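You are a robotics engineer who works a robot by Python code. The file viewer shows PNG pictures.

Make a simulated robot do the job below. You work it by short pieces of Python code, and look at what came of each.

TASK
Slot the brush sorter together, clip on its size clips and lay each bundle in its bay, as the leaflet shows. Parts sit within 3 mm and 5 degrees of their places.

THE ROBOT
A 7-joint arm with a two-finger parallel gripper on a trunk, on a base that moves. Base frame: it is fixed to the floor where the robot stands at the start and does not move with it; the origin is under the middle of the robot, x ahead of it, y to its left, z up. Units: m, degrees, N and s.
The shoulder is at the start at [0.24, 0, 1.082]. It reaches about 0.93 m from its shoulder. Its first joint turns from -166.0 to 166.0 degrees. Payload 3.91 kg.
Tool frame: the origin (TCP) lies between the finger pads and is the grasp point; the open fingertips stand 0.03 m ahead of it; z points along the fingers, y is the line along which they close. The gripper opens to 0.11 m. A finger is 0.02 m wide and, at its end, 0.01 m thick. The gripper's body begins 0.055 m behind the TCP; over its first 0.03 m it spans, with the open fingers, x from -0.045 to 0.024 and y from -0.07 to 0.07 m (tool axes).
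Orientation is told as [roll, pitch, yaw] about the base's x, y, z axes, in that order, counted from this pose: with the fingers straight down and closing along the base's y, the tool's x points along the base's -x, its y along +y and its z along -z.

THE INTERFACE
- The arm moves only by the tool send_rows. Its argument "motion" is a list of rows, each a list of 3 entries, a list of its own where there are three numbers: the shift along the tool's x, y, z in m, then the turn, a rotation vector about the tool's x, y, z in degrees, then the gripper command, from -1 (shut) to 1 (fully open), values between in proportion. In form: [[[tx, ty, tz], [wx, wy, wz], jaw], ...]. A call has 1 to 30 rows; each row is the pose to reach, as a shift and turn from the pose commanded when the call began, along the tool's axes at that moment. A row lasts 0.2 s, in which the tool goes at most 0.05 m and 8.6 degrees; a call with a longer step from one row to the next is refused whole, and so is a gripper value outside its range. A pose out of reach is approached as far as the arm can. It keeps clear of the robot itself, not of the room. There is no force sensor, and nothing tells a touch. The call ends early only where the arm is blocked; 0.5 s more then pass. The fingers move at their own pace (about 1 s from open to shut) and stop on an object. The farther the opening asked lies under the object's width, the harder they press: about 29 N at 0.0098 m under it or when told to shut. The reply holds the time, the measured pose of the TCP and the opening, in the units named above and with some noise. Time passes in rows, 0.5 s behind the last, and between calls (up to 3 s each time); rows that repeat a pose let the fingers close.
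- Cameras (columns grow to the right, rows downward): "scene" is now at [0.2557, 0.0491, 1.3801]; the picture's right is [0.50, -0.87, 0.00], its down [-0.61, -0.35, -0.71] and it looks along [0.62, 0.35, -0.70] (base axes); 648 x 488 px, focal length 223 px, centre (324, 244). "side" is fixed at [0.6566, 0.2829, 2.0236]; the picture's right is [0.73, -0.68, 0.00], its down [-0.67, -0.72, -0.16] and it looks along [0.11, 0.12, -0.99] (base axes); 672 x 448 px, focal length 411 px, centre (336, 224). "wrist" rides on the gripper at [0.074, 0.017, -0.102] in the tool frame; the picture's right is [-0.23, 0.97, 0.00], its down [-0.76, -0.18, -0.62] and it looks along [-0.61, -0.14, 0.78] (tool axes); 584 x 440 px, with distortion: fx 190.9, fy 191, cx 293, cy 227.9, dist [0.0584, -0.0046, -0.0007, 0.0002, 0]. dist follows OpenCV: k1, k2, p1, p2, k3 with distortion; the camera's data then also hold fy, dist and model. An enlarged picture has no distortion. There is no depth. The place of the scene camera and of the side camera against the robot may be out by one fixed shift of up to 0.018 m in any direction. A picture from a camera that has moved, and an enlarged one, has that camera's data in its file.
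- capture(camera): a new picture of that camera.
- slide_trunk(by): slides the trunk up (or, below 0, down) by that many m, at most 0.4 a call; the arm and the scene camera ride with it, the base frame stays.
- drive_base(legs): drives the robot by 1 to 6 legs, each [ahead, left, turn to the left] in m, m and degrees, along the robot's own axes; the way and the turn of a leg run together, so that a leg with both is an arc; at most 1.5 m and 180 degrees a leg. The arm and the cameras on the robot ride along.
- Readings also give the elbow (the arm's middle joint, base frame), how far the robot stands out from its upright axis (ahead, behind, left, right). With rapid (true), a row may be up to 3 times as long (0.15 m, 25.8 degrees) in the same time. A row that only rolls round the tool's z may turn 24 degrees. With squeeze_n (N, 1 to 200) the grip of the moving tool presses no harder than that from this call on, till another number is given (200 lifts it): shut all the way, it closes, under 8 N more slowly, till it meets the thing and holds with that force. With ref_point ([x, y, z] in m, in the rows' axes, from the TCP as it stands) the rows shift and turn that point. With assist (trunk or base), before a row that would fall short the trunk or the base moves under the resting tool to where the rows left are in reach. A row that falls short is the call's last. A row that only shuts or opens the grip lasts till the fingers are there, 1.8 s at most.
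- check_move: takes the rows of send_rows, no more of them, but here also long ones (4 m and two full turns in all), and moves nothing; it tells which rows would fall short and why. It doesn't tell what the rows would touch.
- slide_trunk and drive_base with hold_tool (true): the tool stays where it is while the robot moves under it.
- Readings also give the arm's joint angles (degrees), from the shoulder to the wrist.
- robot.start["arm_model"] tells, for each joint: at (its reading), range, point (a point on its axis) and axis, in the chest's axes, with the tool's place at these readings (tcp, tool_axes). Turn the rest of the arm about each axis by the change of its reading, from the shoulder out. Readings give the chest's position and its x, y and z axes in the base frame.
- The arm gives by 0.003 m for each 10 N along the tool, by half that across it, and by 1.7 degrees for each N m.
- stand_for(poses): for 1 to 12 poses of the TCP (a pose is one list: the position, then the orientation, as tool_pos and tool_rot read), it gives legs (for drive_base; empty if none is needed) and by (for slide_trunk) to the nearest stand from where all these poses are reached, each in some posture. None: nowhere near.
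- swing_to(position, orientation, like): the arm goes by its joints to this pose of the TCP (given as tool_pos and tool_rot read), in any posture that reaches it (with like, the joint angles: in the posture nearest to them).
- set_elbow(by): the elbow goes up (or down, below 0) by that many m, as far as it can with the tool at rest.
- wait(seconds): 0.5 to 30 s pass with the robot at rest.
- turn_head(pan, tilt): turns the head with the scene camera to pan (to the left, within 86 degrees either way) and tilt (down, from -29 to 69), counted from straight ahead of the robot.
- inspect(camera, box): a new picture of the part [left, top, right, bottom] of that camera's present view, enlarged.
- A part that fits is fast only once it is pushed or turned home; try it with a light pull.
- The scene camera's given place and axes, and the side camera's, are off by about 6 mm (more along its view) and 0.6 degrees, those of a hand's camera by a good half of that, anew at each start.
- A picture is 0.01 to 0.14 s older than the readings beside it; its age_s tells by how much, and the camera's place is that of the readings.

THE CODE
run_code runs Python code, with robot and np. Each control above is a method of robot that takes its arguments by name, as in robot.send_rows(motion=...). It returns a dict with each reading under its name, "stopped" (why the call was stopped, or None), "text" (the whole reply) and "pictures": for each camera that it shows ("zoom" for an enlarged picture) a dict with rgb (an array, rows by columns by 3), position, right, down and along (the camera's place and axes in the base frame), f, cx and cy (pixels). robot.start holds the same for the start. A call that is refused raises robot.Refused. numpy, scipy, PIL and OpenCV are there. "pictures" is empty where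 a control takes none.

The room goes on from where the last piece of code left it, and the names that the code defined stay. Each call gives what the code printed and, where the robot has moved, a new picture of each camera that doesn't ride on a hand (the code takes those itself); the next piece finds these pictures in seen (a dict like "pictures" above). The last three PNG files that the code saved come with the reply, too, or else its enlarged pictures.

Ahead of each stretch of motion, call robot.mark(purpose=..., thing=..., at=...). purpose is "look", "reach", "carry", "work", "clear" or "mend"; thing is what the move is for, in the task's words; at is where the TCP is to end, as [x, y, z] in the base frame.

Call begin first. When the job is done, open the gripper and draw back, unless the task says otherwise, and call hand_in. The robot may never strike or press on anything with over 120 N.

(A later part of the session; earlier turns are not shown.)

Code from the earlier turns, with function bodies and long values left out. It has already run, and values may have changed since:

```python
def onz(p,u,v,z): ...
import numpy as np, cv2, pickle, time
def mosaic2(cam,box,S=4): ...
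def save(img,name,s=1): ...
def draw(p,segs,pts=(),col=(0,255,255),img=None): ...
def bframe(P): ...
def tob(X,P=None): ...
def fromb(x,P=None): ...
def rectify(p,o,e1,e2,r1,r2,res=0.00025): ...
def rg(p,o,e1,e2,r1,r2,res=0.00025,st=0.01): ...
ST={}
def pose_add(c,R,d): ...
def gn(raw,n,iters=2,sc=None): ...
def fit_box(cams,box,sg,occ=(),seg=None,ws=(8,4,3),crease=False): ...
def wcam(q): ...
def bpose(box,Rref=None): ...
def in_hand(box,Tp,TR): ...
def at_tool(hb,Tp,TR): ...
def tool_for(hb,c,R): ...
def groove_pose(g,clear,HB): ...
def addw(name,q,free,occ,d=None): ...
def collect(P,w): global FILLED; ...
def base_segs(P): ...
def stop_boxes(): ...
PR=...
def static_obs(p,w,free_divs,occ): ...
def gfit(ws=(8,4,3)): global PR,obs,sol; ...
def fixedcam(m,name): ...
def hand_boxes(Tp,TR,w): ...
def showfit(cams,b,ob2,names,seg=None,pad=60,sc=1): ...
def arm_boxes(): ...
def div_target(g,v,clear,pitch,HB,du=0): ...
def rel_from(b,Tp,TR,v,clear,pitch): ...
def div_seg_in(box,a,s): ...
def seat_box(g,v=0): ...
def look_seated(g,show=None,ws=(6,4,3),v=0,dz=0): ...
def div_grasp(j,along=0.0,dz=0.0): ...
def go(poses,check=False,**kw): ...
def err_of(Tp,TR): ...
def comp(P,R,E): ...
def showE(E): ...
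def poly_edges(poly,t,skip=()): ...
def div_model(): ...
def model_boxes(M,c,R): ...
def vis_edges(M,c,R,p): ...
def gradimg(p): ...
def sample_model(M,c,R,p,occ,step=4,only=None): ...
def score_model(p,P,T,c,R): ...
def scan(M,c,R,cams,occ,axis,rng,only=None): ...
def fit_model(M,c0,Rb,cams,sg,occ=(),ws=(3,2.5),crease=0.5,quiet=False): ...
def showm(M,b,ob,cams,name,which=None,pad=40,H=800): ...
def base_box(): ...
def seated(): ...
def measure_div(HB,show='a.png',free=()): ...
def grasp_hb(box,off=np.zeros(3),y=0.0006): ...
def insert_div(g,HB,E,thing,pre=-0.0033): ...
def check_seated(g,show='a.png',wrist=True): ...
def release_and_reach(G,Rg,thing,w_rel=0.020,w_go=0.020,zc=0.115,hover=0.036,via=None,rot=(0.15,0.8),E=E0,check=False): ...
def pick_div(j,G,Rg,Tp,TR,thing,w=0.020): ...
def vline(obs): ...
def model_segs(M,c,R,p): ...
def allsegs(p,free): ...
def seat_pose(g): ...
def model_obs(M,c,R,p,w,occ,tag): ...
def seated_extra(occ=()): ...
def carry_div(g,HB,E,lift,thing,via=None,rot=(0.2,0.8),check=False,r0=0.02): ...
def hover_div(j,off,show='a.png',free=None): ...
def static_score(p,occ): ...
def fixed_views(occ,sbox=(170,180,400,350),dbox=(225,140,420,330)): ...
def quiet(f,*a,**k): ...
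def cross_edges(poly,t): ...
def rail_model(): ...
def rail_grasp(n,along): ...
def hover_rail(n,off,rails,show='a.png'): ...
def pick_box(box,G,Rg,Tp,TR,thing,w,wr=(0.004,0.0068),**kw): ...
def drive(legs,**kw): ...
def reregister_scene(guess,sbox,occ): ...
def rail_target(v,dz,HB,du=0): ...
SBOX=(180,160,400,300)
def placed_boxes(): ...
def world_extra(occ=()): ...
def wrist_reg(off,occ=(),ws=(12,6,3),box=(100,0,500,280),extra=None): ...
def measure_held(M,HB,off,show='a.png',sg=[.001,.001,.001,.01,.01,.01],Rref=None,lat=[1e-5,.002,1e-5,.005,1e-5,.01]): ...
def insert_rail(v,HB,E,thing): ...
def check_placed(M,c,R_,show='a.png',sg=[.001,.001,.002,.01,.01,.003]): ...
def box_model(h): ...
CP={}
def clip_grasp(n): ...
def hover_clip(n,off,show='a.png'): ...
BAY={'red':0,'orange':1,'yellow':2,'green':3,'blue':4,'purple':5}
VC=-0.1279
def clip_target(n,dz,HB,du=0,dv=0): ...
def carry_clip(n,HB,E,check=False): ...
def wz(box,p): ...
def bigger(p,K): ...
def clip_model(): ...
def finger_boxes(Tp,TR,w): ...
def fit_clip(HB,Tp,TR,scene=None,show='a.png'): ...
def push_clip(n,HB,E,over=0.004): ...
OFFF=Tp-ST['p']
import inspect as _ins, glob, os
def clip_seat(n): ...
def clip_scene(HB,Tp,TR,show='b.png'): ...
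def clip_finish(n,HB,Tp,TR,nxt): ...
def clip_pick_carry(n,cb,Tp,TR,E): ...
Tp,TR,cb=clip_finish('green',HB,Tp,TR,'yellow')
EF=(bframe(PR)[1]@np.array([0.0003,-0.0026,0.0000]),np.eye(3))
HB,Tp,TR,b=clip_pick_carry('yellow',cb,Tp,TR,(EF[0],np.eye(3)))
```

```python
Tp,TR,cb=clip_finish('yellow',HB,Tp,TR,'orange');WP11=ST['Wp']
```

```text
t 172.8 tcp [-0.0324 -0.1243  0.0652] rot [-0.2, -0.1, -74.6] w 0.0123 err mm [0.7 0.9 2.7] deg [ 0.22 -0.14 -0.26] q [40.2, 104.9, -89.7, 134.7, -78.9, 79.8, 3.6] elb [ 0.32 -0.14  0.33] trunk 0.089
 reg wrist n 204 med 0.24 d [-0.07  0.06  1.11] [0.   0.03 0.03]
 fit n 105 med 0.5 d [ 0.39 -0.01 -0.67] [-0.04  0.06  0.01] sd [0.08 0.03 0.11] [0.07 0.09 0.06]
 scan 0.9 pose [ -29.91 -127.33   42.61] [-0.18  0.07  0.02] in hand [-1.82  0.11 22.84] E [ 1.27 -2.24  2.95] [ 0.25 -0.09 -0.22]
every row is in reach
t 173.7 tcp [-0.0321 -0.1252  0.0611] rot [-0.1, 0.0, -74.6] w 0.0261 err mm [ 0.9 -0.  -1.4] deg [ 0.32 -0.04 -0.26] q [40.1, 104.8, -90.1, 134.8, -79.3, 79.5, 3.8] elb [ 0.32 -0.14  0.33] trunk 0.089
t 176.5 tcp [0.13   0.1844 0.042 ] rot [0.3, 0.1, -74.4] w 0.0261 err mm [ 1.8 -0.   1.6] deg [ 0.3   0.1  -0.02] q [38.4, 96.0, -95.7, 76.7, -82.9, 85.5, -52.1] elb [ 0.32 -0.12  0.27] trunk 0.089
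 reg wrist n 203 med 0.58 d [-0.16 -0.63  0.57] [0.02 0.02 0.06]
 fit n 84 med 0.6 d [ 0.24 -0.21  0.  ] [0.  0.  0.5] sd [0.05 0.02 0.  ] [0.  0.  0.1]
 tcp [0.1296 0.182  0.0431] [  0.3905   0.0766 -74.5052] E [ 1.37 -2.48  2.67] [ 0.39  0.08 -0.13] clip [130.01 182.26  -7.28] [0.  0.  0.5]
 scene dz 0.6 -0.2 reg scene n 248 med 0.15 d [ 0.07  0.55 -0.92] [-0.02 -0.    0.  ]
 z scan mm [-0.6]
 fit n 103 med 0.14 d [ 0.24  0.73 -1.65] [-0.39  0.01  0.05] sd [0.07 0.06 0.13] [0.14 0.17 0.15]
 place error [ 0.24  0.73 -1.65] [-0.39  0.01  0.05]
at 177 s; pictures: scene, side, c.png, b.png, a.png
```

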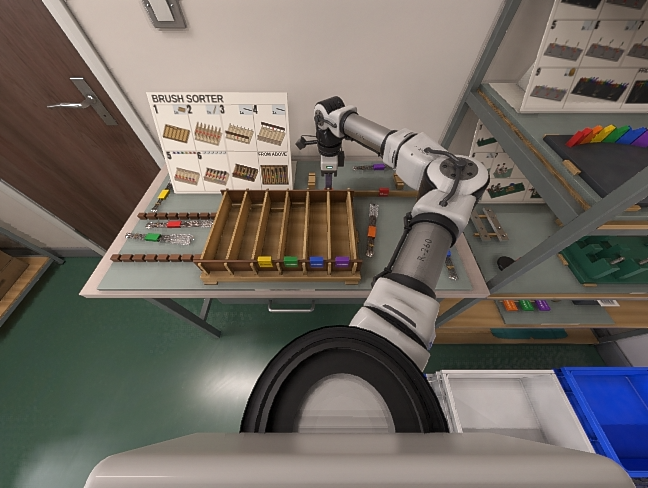

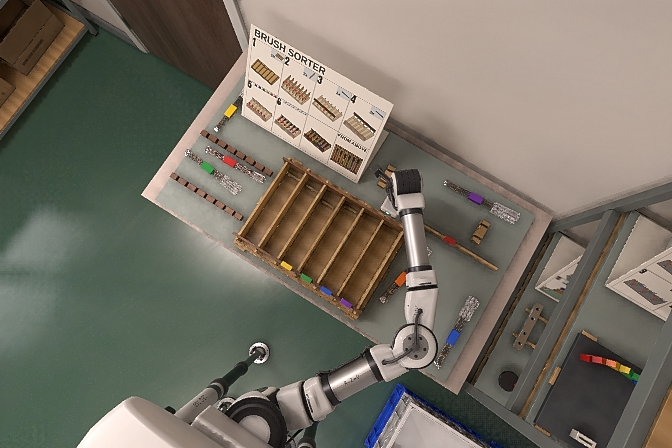

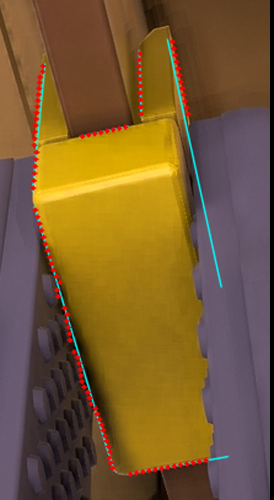

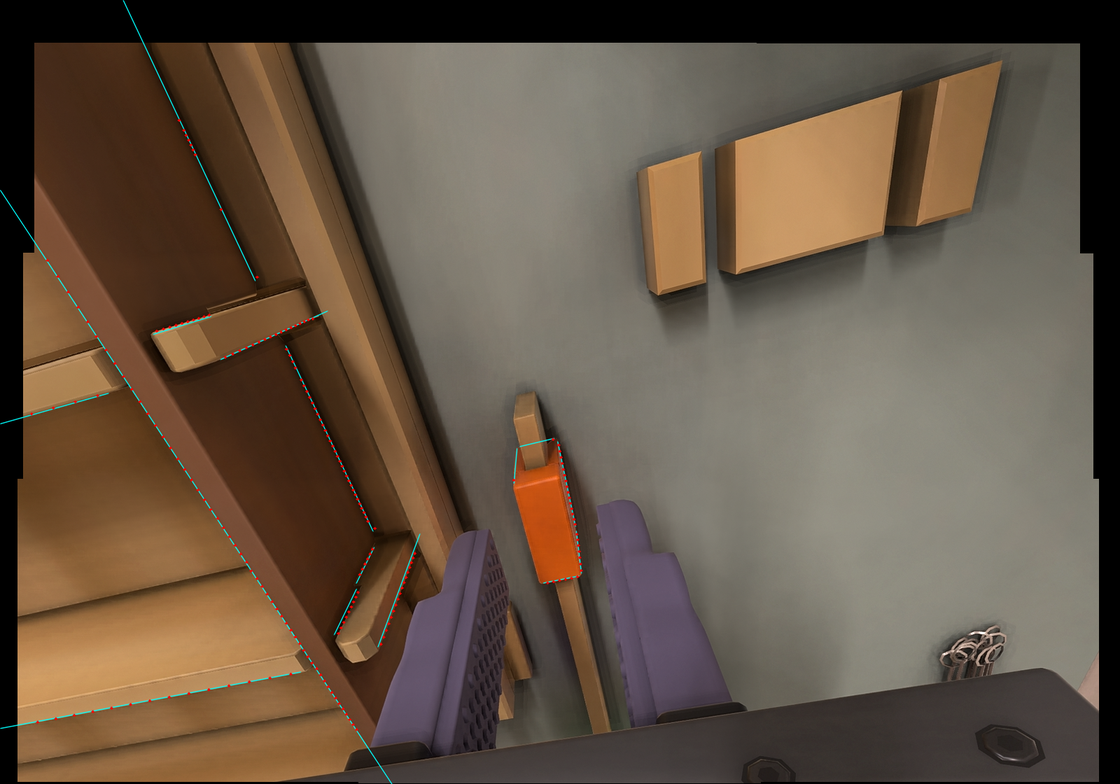

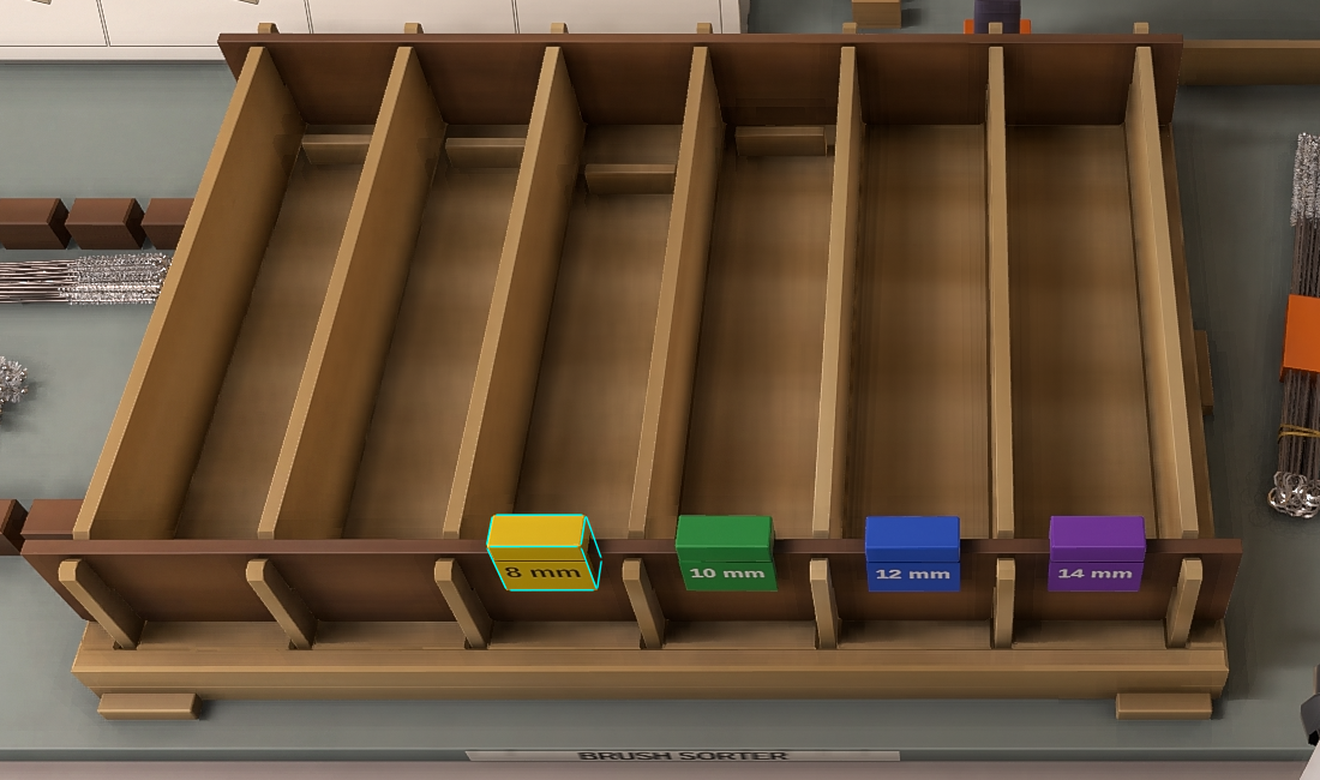

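```python
EF=(bframe(PR)[1]@np.array([0.0005,-0.0027,0.0003]),np.eye(3))
HB,Tp,TR,b=clip_pick_carry('orange',cb,Tp,TR,(EF[0],np.eye(3)))
```

```text
t 178.2 tcp [0.1296 0.1847 0.013 ] rot [-0.1, -0.4, -74.6] w 0.0124 err mm [ 1.  -0.2  2.1] deg [ 0.29 -0.32 -0.35] q [37.7, 94.0, -97.7, 75.9, -84.4, 84.0, -52.2] elb [ 0.32 -0.12  0.26] trunk 0.089
[-0.0006  0.0006  0.0214]
every row is in reach
t 181.6 tcp [-0.0974 -0.1256  0.0912] rot [0.0, -0.4, -74.6] w 0.0126 err mm [ 0.9 -0.4  0.7] deg [ 0.15 -0.   -0.22] q [28.4, 107.6, -87.9, 127.7, -74.6, 81.3, 8.5] elb [ 0.26 -0.11  0.34] trunk 0.089
 reg wrist n 193 med 0.17 d [ 0.47 -0.55  1.53] [-0.    0.01 -0.  ]
 fit n 105 med 0.82 d [ 0.61  0.02 -1.  ] [-0.09  0.07  0.09] sd [0.08 0.03 0.12] [0.07 0.09 0.07]
 scan -1.7 pose [ -96.01 -128.06   68.39] [ 0.    0.06 -0.08] in hand [-0.72  0.12 22.36] E [ 1.44 -2.91  0.19] [ 0.09 -0.02 -0.18]
target u -95.86591034867308 v -127.90000000000002
at 182 s; pictures: scene, side, a.png
```

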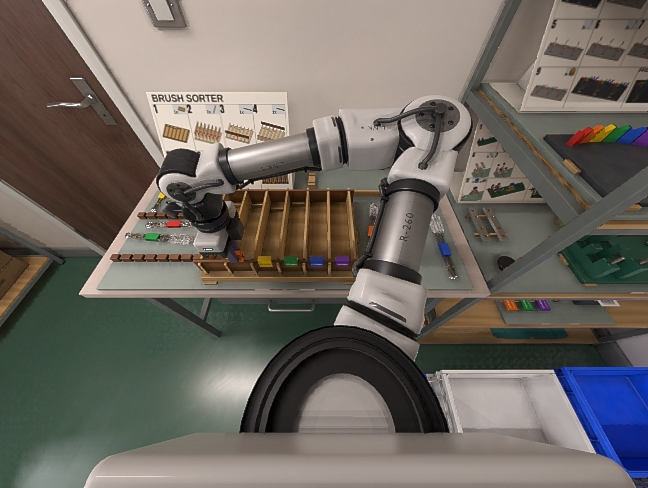

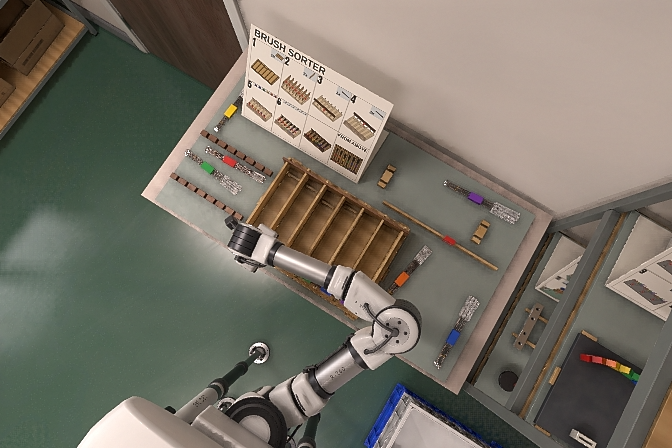

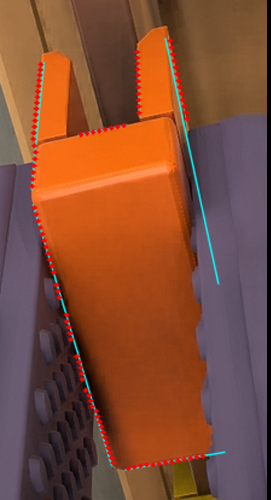

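```python
Tp,TR,cb=clip_finish('orange',HB,Tp,TR,'red');WP12=ST['Wp']
```

```text
t 183.2 tcp [-0.0958 -0.1237  0.0646] rot [-0.2, -0.3, -74.6] w 0.0126 err mm [1.1 1.4 2.1] deg [-0.05  0.16 -0.31] q [28.0, 105.9, -91.5, 128.4, -78.1, 79.3, 9.2] elb [ 0.26 -0.1   0.33] trunk 0.089
 reg wrist n 183 med 0.25 d [-1.14  0.16  0.55] [0.   0.02 0.01]
 fit n 106 med 0.83 d [ 0.51 -0.01 -0.69] [-0.07  0.08  0.03] sd [0.08 0.03 0.11] [0.07 0.09 0.07]
 scan 0.8 pose [ -94.92 -127.7    42.99] [-0.16  0.3  -0.11] in hand [-0.73  0.11 22.36] E [ 1.17 -2.67  2.88] [ 0.    0.19 -0.32]
every row is in reach
t 184.0 tcp [-0.0965 -0.1251  0.0619] rot [-0.1, -0.8, -74.5] w 0.026 err mm [ 0.5 -0.1 -0.6] deg [ 0.05 -0.34 -0.21] q [27.6, 106.0, -91.9, 128.3, -78.2, 79.5, 9.4] elb [ 0.26 -0.1   0.33] trunk 0.089
t 187.6 tcp [0.3213 0.1829 0.0421] rot [0.4, 0.0, -74.4] w 0.026 err mm [ 1.4 -1.5  1.8] deg [ 0.4  -0.   -0.02] q [51.2, 94.7, -94.8, 67.3, -83.9, 87.1, -74.1] elb [ 0.38 -0.17  0.26] trunk 0.089
 reg wrist n 51 med 0.5 d [ 0.88 -1.26  1.41] [ 0.   -0.01 -0.  ]
 fit n 84 med 0.6 d [ 0.03 -0.07  0.  ] [0.   0.   0.41] sd [0.05 0.02 0.  ] [0.   0.   0.09]
 tcp [0.3212 0.1814 0.0422] [  0.3038   0.0088 -74.458 ] E [ 1.3  -3.04  1.83] [ 0.3   0.01 -0.08] clip [321.52 182.42  -7.37] [0.   0.   0.41]
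 scene dz -0.7 -1.9 reg scene n 248 med 0.16 d [ 0.13  0.5  -1.43] [-0.01 -0.01 -0.01]
 z scan mm [-0.3]
 fit n 99 med 0.13 d [-0.87  0.77 -1.71] [-0.33 -0.    0.08] sd [0.08 0.07 0.14] [0.14 0.17 0.15]
 place error [-0.87  0.77 -1.71] [-0.33 -0.    0.08]
at 188 s; pictures: scene, side, c.png, b.png, a.png
```

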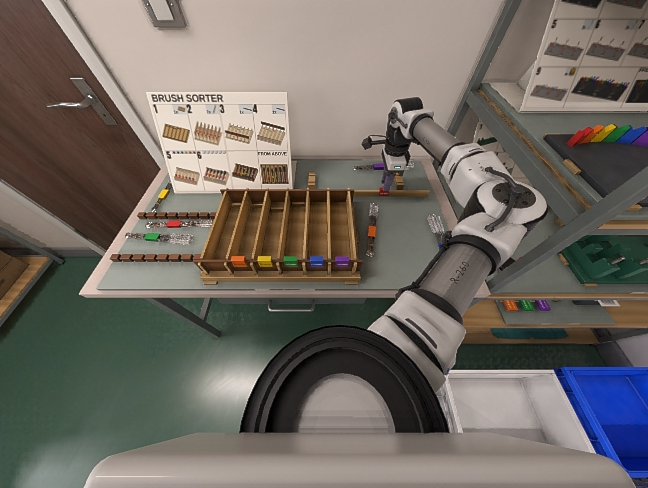

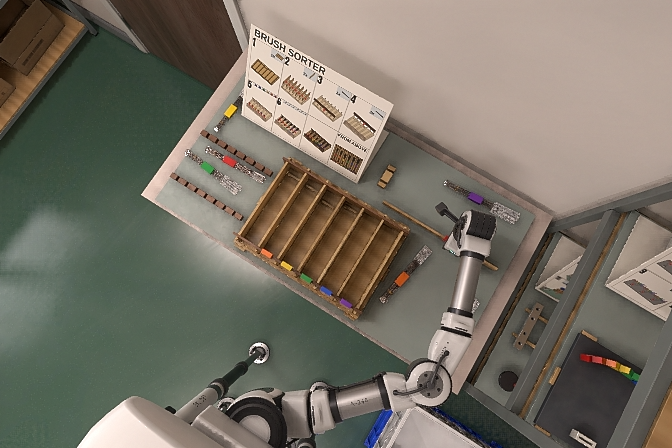

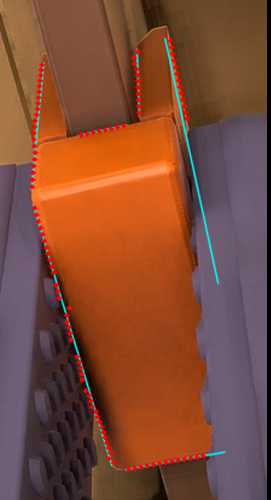

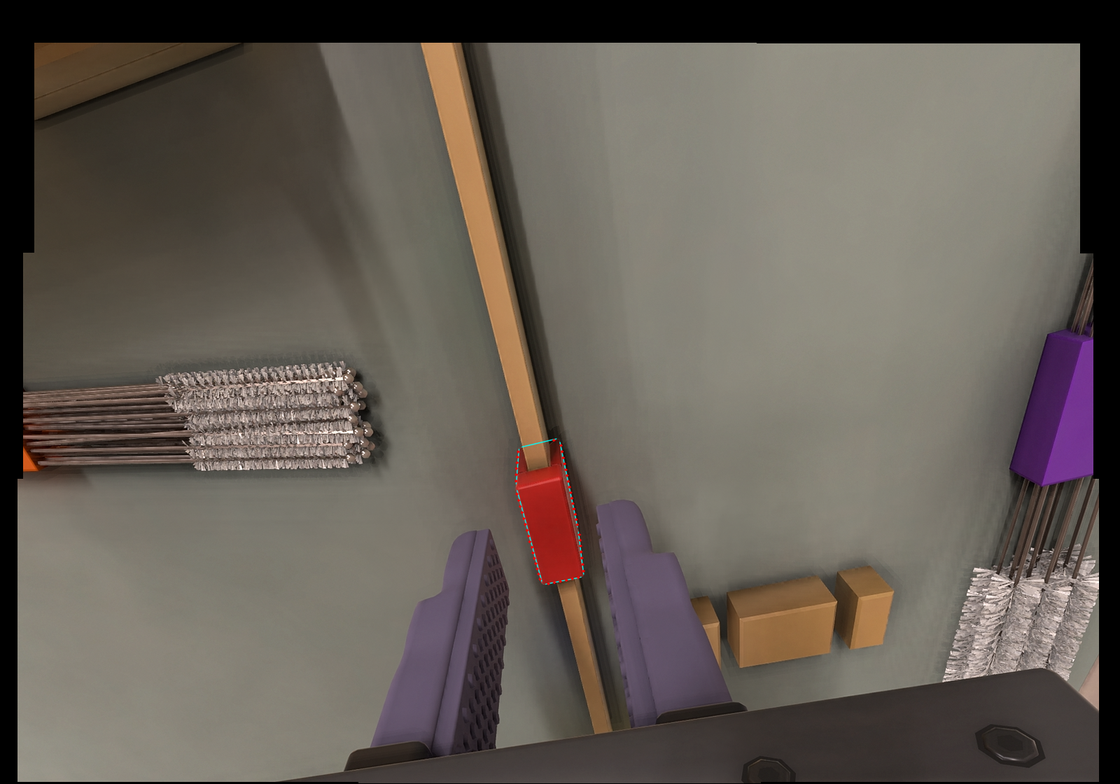

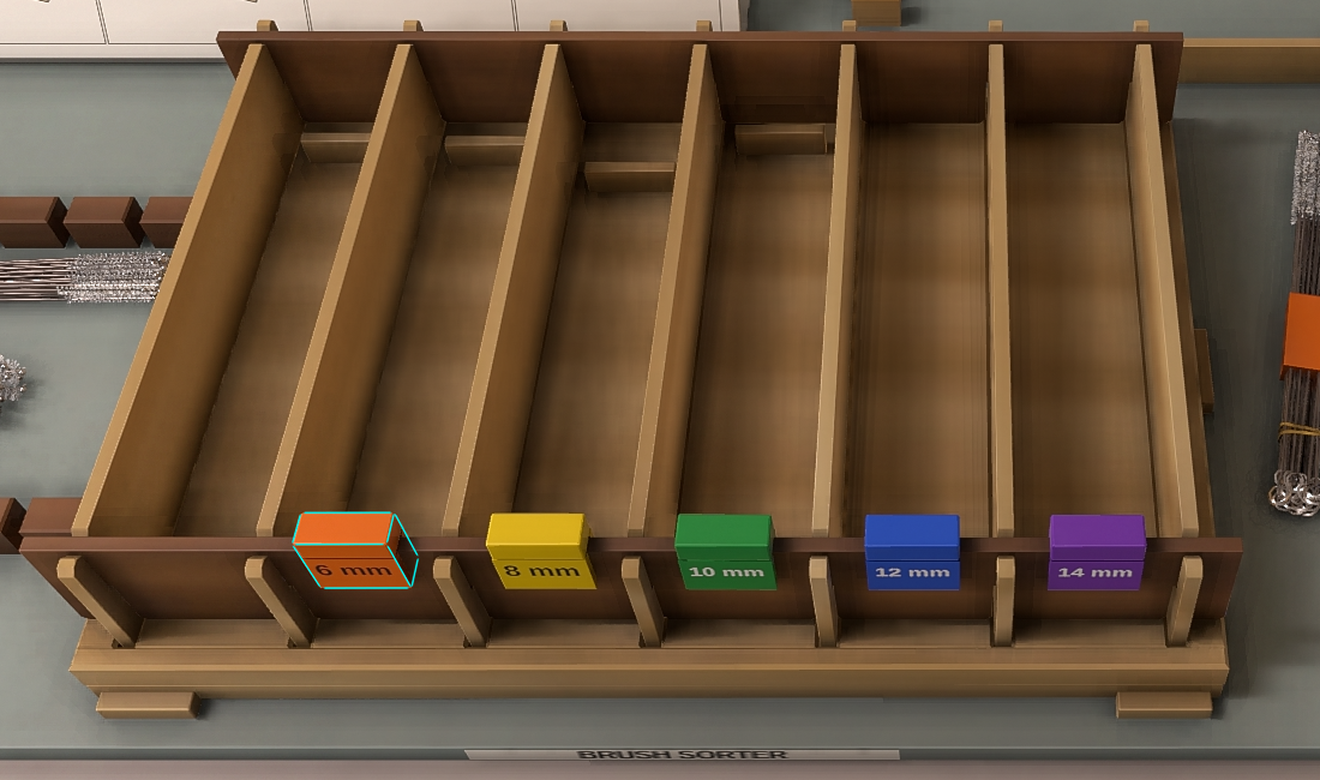

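```python
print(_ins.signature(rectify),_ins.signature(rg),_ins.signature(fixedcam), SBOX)
def scene_big(box):
    """a registered scene mosaic of any box"""
    rb=hand_boxes(ST['p'],ST['R'],ST['w'])+arm_boxes()+placed_boxes()
    a=fixed_views(rb+seated(),sbox=SBOX)[0];ms=mosaic2('scene',list(box),6)
    for k_ in('position','right','down','along'): ms[k_]=a[k_]
    return ms
SL=scene_big((105,170,250,285));DL=fixedcam(mosaic2('side',[140,70,540,400],6),'side')
EF=(bframe(PR)[1]@np.array([0.0012,-0.0027,0.0003]),np.eye(3))
HB,Tp,TR,b=clip_pick_carry('red',cb,Tp,TR,(EF[0],np.eye(3)))
save(SL,'b.png',1.3);save(ST['Wp'],'c.png',0.7)
```

```text
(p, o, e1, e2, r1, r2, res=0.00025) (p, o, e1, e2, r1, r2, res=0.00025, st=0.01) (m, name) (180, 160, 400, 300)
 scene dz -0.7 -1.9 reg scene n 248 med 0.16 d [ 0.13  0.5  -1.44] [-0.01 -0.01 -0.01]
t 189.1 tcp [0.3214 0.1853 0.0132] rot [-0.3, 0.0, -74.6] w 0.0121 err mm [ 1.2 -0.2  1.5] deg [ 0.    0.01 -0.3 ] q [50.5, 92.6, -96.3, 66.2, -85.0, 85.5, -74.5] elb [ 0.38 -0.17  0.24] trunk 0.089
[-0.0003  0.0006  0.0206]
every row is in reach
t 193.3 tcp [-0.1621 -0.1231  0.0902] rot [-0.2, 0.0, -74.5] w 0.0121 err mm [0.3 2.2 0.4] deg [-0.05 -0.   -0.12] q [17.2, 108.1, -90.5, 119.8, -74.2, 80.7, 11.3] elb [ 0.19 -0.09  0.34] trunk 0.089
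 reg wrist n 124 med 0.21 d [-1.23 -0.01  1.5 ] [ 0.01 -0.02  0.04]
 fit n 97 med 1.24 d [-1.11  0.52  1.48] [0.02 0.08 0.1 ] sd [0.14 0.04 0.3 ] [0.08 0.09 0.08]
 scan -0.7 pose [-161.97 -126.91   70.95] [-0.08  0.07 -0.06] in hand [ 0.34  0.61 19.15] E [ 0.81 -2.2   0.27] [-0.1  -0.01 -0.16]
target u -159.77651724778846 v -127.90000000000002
at 193 s; pictures: scene, side, a.png, b.png, c.png
```

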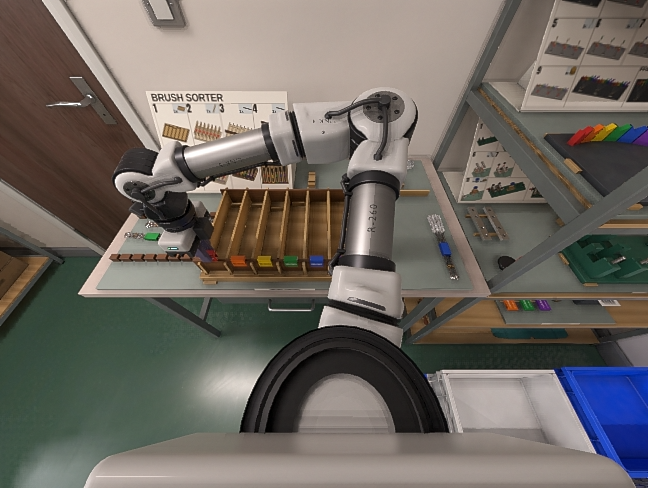

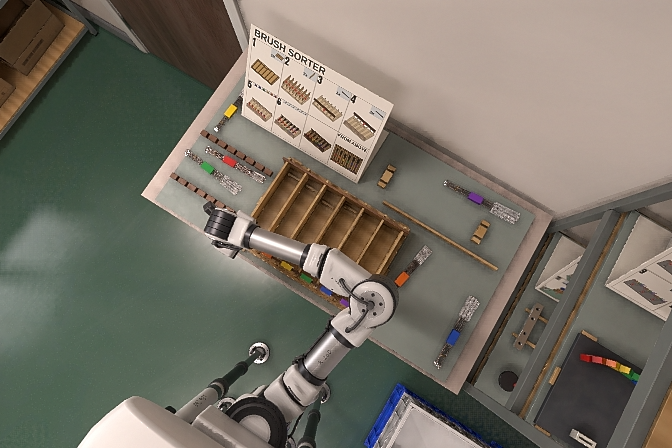

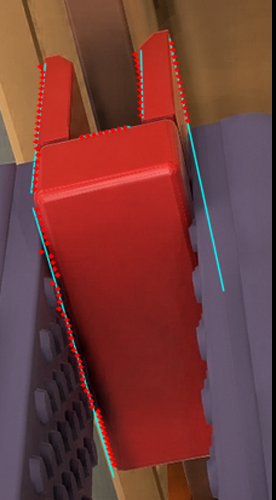

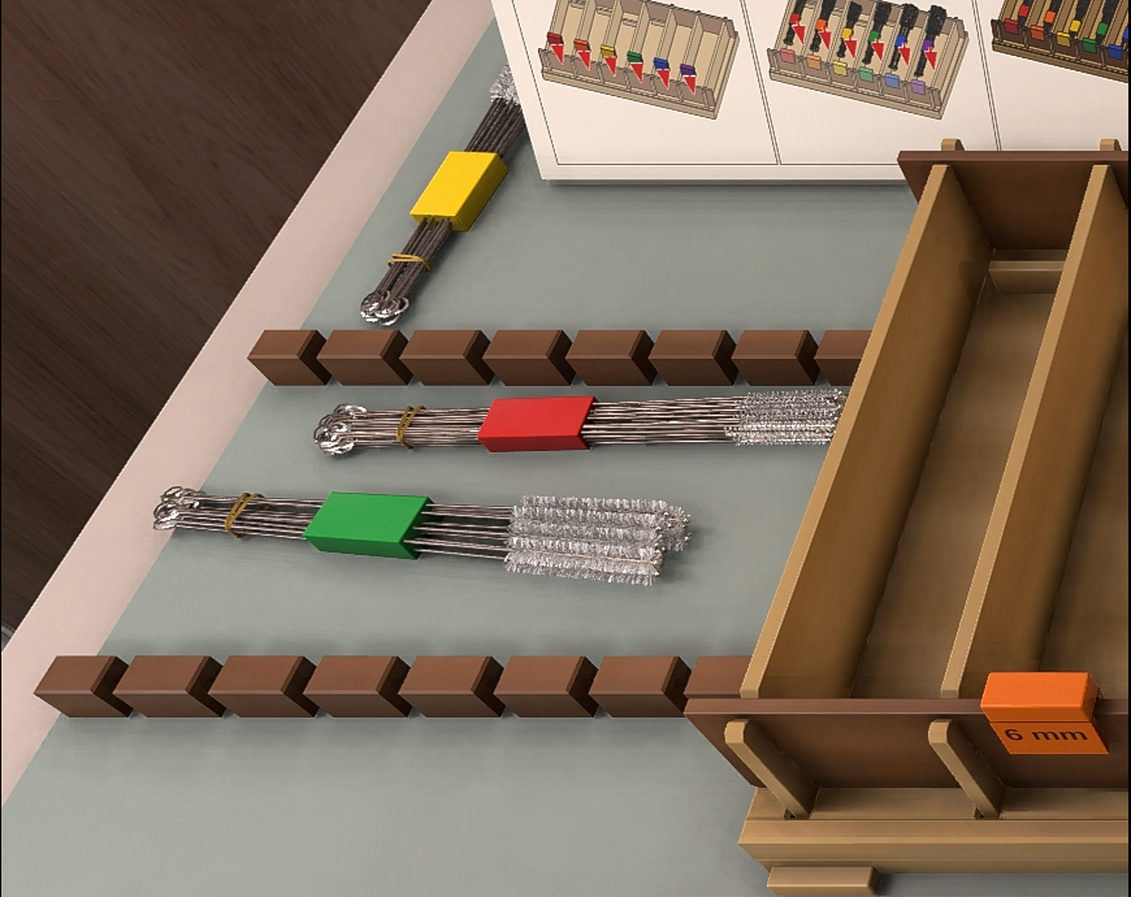

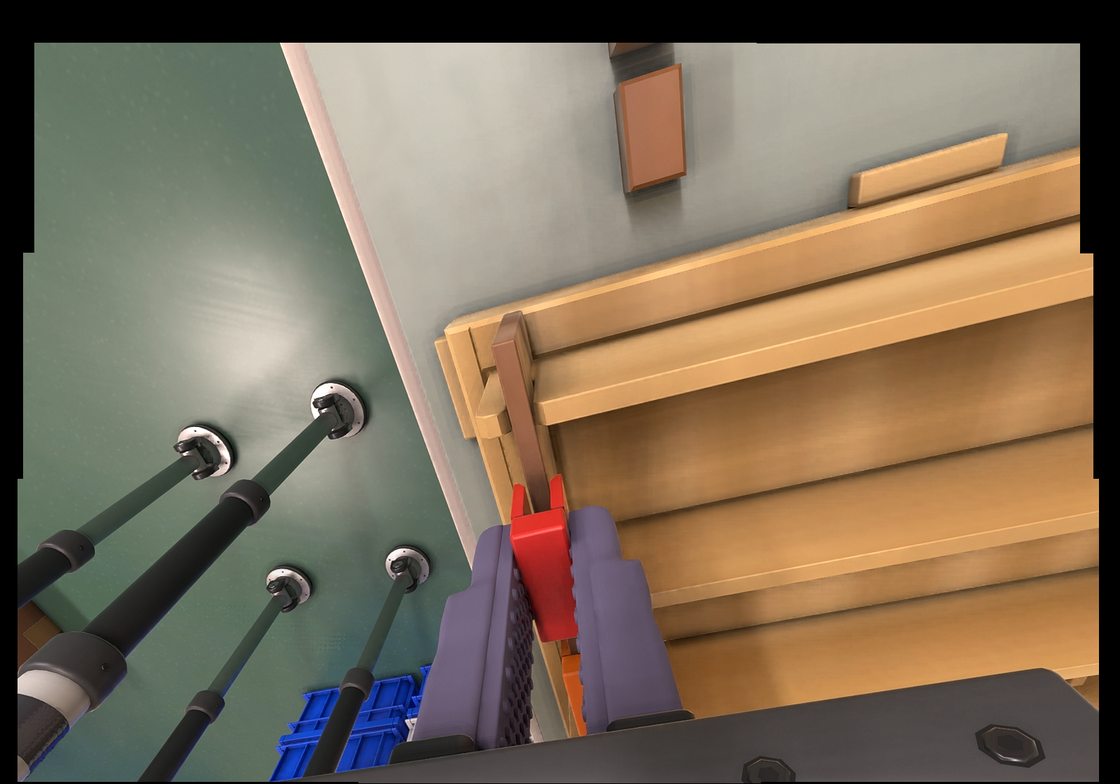

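```python
HB0=(np.array([-0.0007,0.00012,0.0218]),HB[1],HB[2])
H2,b=fit_clip(HB0,Tp,TR)
H2,b=fit_clip(H2,Tp,TR)
save(draw(ST['Wp'],[o_[1:3] for o_ in ST['Wob']],[o_[3] for o_ in ST['Wob']]),'b.png',0.7)
```

```text
fit n 103 med 0.9 d [ 0.7   0.07 -1.18] [-0.08  0.08  0.13] sd [0.08 0.03 0.13] [0.07 0.09 0.06]
 scan -0.0 pose [-160.23 -127.35   67.12] [-0.15  0.15  0.07] in hand [-1.4   0.19 22.98] E [ 0.81 -2.2   0.27] [-0.1  -0.01 -0.16]
 fit n 102 med 0.82 d [ 0.12 -0.02 -0.05] [-0.06  0.06  0.04] sd [0.08 0.03 0.13] [0.07 0.09 0.05]
 scan -0.1 pose [-160.21 -127.37   67.07] [-0.22  0.21  0.11] in hand [-1.42  0.17 23.03] E [ 0.81 -2.2   0.27] [-0.1  -0.01 -0.16]
at 193 s; pictures: a.png, b.png
```

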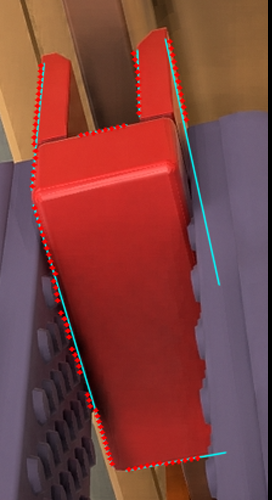

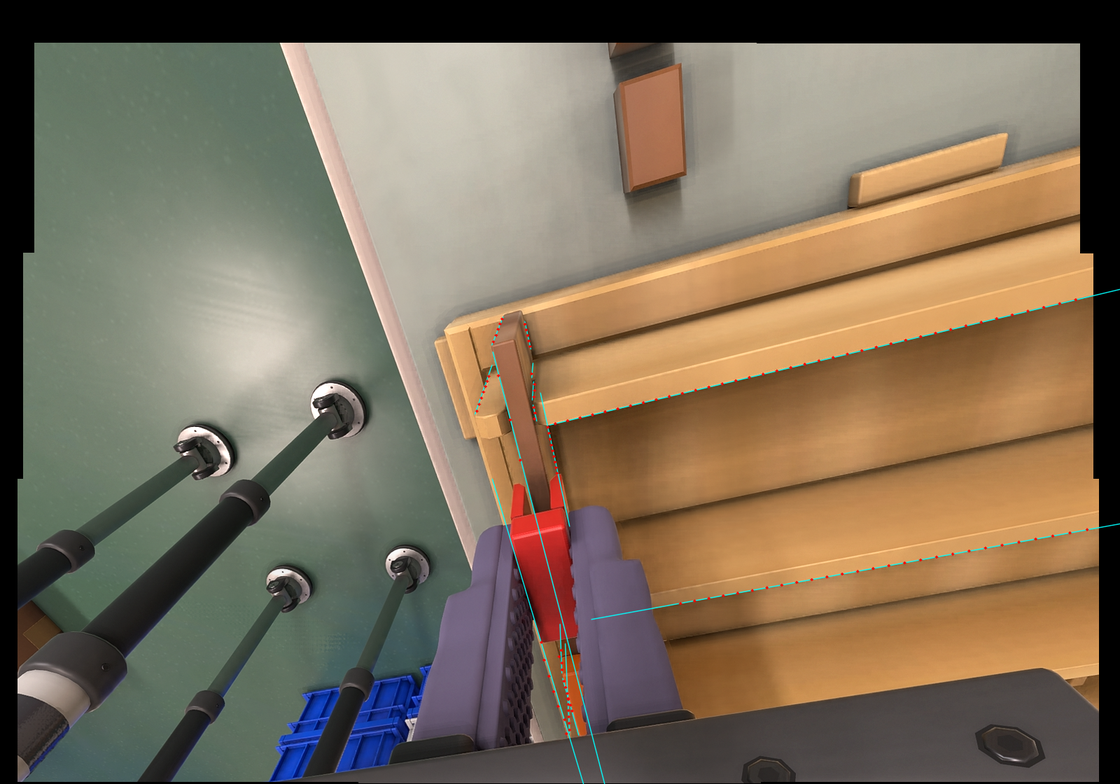

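```python
HB=H2
clip_finish('red',HB,Tp,TR,None)
SR=scene_big((340,145,480,295));DR=fixedcam(mosaic2('side',[370,160,540,385],6),'side')
save(SR,'a.png',1.2);save(DR,'b.png',0.9)
```

```text
t 195.0 tcp [-0.1595 -0.1253  0.0661] rot [0.4, 0.1, -74.5] w 0.0121 err mm [1.3 0.6 3.1] deg [ 0.33  0.31 -0.01] q [16.9, 106.8, -93.4, 121.0, -77.5, 78.6, 12.5] elb [ 0.19 -0.09  0.33] trunk 0.089
 reg wrist n 116 med 0.2 d [ 0.06 -0.54  0.73] [ 0.01 -0.01  0.03]
 fit n 101 med 0.51 d [ 0.56 -0.01 -0.71] [-0.1   0.05  0.08] sd [0.08 0.03 0.11] [0.06 0.09 0.06]
 scan 0.8 pose [-158.19 -127.8    43.2 ] [0.36 0.41 0.23] in hand [-1.47  0.17 23.05] E [ 1.19 -2.28  3.19] [ 0.36  0.34 -0.01]
 scene dz -2.2 -4.2 reg scene n 77 med 0.42 d [ 0.1   0.33 -1.28] [-0.01 -0.02 -0.  ]
at 195 s; pictures: scene, side, c.png, a.png, b.png
```

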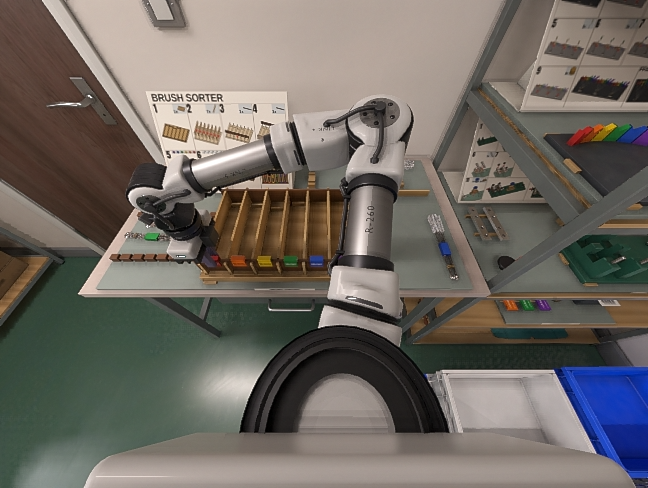

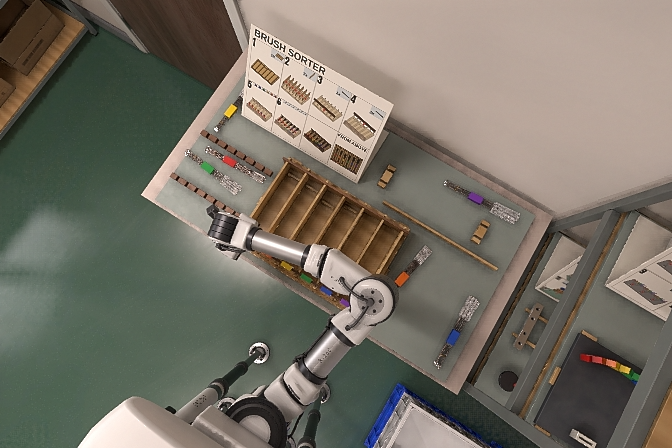

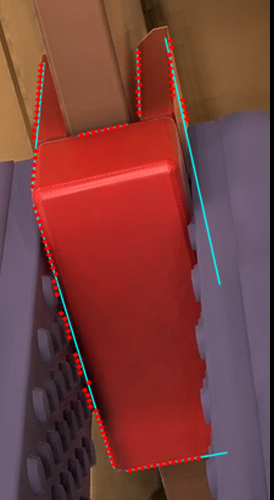

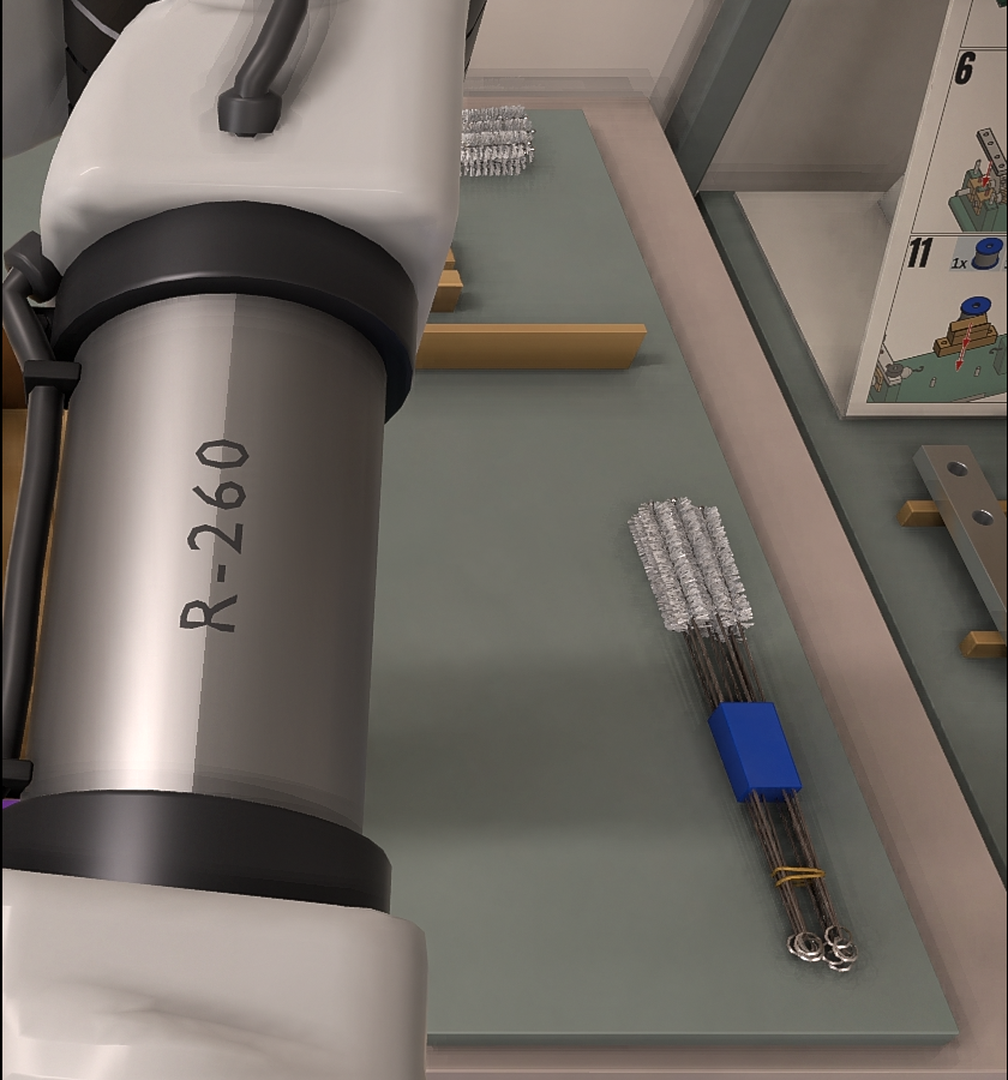

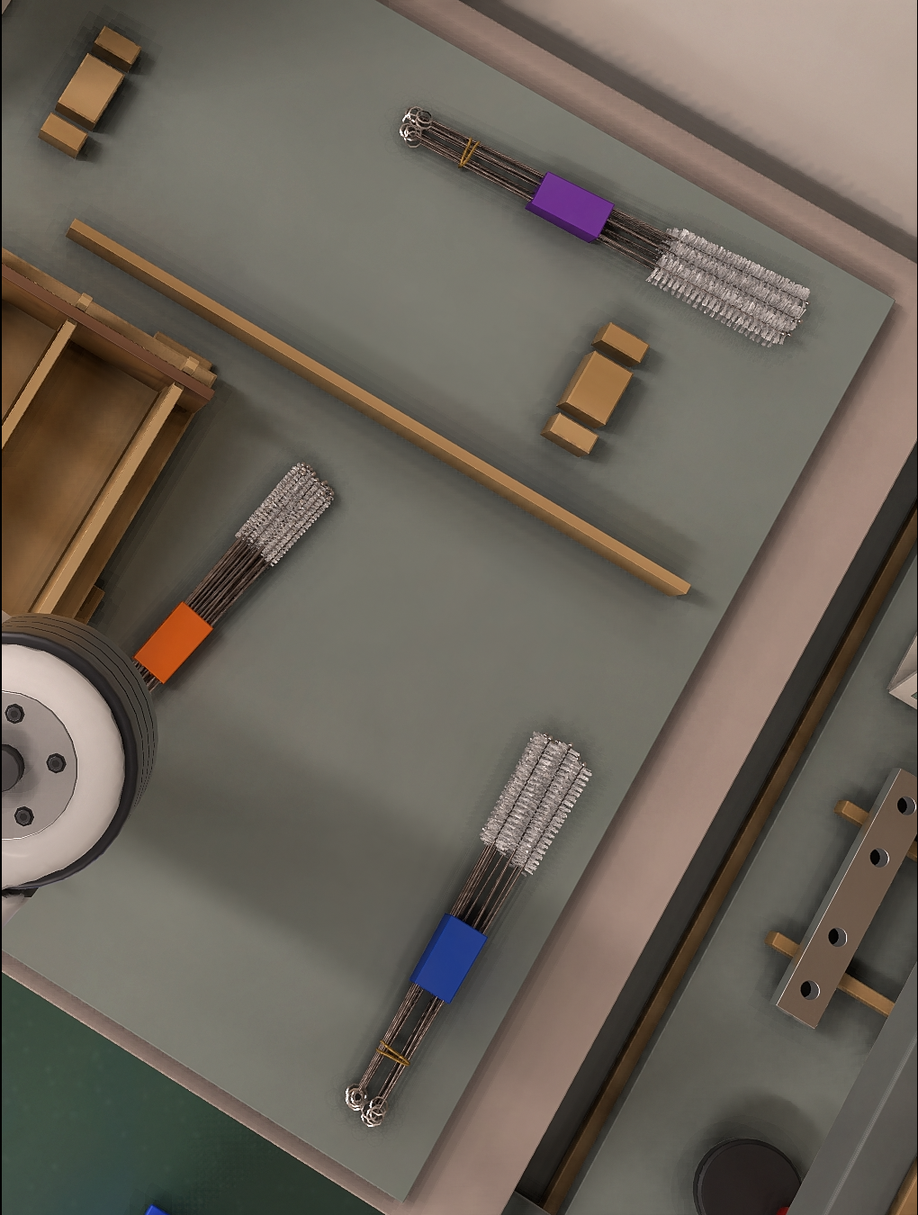

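```python
o,R=bframe(PR)
COL={'red':(200,30,30),'orange':(225,95,20),'yellow':(225,185,20),'green':(35,140,55),'blue':(30,60,160),'purple':(110,40,145)}
HUE={'red':0,'orange':10,'yellow':24,'green':66,'blue':112,'purple':140}
def cmask(p,n):
    hsv=cv2.cvtColor(p['rgb'],cv2.COLOR_RGB2HSV).astype(int)
    dh=np.abs((hsv[...,0]-HUE[n]+90)%180-90)
    tol={'red':5,'orange':4,'yellow':4}.get(n,12);smin={'orange':195,'yellow':190,'red':170}.get(n,120)
    return (dh<=tol)&(hsv[...,1]>smin)&(hsv[...,2]>40)
def blob(p,n,near,z=-0.012,rad=0.04):
    m=cv2.morphologyEx(cmask(p,n).astype(np.uint8),cv2.MORPH_OPEN,np.ones((3,3),np.uint8))
    k,lab,st,ce=cv2.connectedComponentsWithStats(m);best=None
    for i in range(1,k):
        X=tob(onz(p,ce[i]+.5,PR['bz']+z))
        if np.hypot(*(X[:2]-near))<rad and (best is None or st[i,4]>best[0]): best=(st[i,4],X,lab==i)
    return best
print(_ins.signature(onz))
guess={'orange':(0.26,0.02),'blue':(0.46,-0.04),'purple':(0.33,0.345),'red':(-0.38,0.03),'green':(-0.42,-0.02),'yellow':(-0.47,0.17)}
for n,g in guess.items():
    for nm,p in(('DL',DL),('DR',DR),('SL',SL),('SR',SR)):
        b=blob(p,n,np.array(g))
        if b is not None and b[0]>200: print(n,nm,b[0],b[1].round(4))
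save(rg(DL,fromb([0,0,-0.012]),R[:,0],R[:,1],(-0.54,-0.2),(-0.1,0.32),res=0.0004,st=0.02),'a.png')
save(rg(DL,fromb([0,0,-0.012]),R[:,0],R[:,1],(0.18,0.54),(-0.18,0.40),res=0.0005,st=0.02),'b.png')
```

```text
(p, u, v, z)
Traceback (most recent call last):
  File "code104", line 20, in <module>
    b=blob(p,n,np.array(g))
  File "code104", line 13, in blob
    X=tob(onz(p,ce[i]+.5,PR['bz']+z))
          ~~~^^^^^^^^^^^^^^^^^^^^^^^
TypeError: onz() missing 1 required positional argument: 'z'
at 195 s; pictures: none, as the robot has not moved
```

```python
def blob(p,n,near,z=-0.012,rad=0.04):
    m=cv2.morphologyEx(cmask(p,n).astype(np.uint8),cv2.MORPH_OPEN,np.ones((3,3),np.uint8))
    k,lab,st,ce=cv2.connectedComponentsWithStats(m);best=None
    for i in range(1,k):
        X=tob(onz(p,*(ce[i]+.5),PR['bz']+z))
        if np.hypot(*(X[:2]-near))<rad and (best is None or st[i,4]>best[0]): best=(st[i,4],X,lab==i)
    return best
for n,g in guess.items():
    for nm,p in(('DL',DL),('DR',DR),('SL',SL),('SR',SR)):
        b=blob(p,n,np.array(g))
        if b is not None and b[0]>200: print(n,nm,b[0],b[1].round(4))
save(rg(DL,fromb([0,0,-0.012]),R[:,0],R[:,1],(-0.54,-0.2),(-0.1,0.32),res=0.0004,st=0.02),'a.png')
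save(rg(DL,fromb([0,0,-0.012]),R[:,0],R[:,1],(0.18,0.54),(-0.18,0.40),res=0.0005,st=0.02),'b.png')
```

```text
orange DL 3819 [ 0.2621  0.0162 -0.012 ]
orange DR 3856 [ 0.2622  0.0161 -0.012 ]
blue DR 4671 [ 0.4654 -0.0497 -0.012 ]
blue SR 4512 [ 0.4615 -0.0553 -0.012 ]
purple DL 4223 [ 0.3285  0.3362 -0.012 ]
purple DR 4246 [ 0.3286  0.3362 -0.012 ]
red DL 3240 [-0.3584  0.0468 -0.012 ]
red SL 3086 [-0.3546  0.0396 -0.012 ]
green DL 3276 [-0.4042 -0.0043 -0.012 ]
green SL 3542 [-0.4008 -0.0102 -0.012 ]
yellow DL 3442 [-0.4453  0.1828 -0.012 ]
yellow SL 2571 [-0.4398  0.1755 -0.012 ]
at 195 s; pictures: a.png, b.png
```

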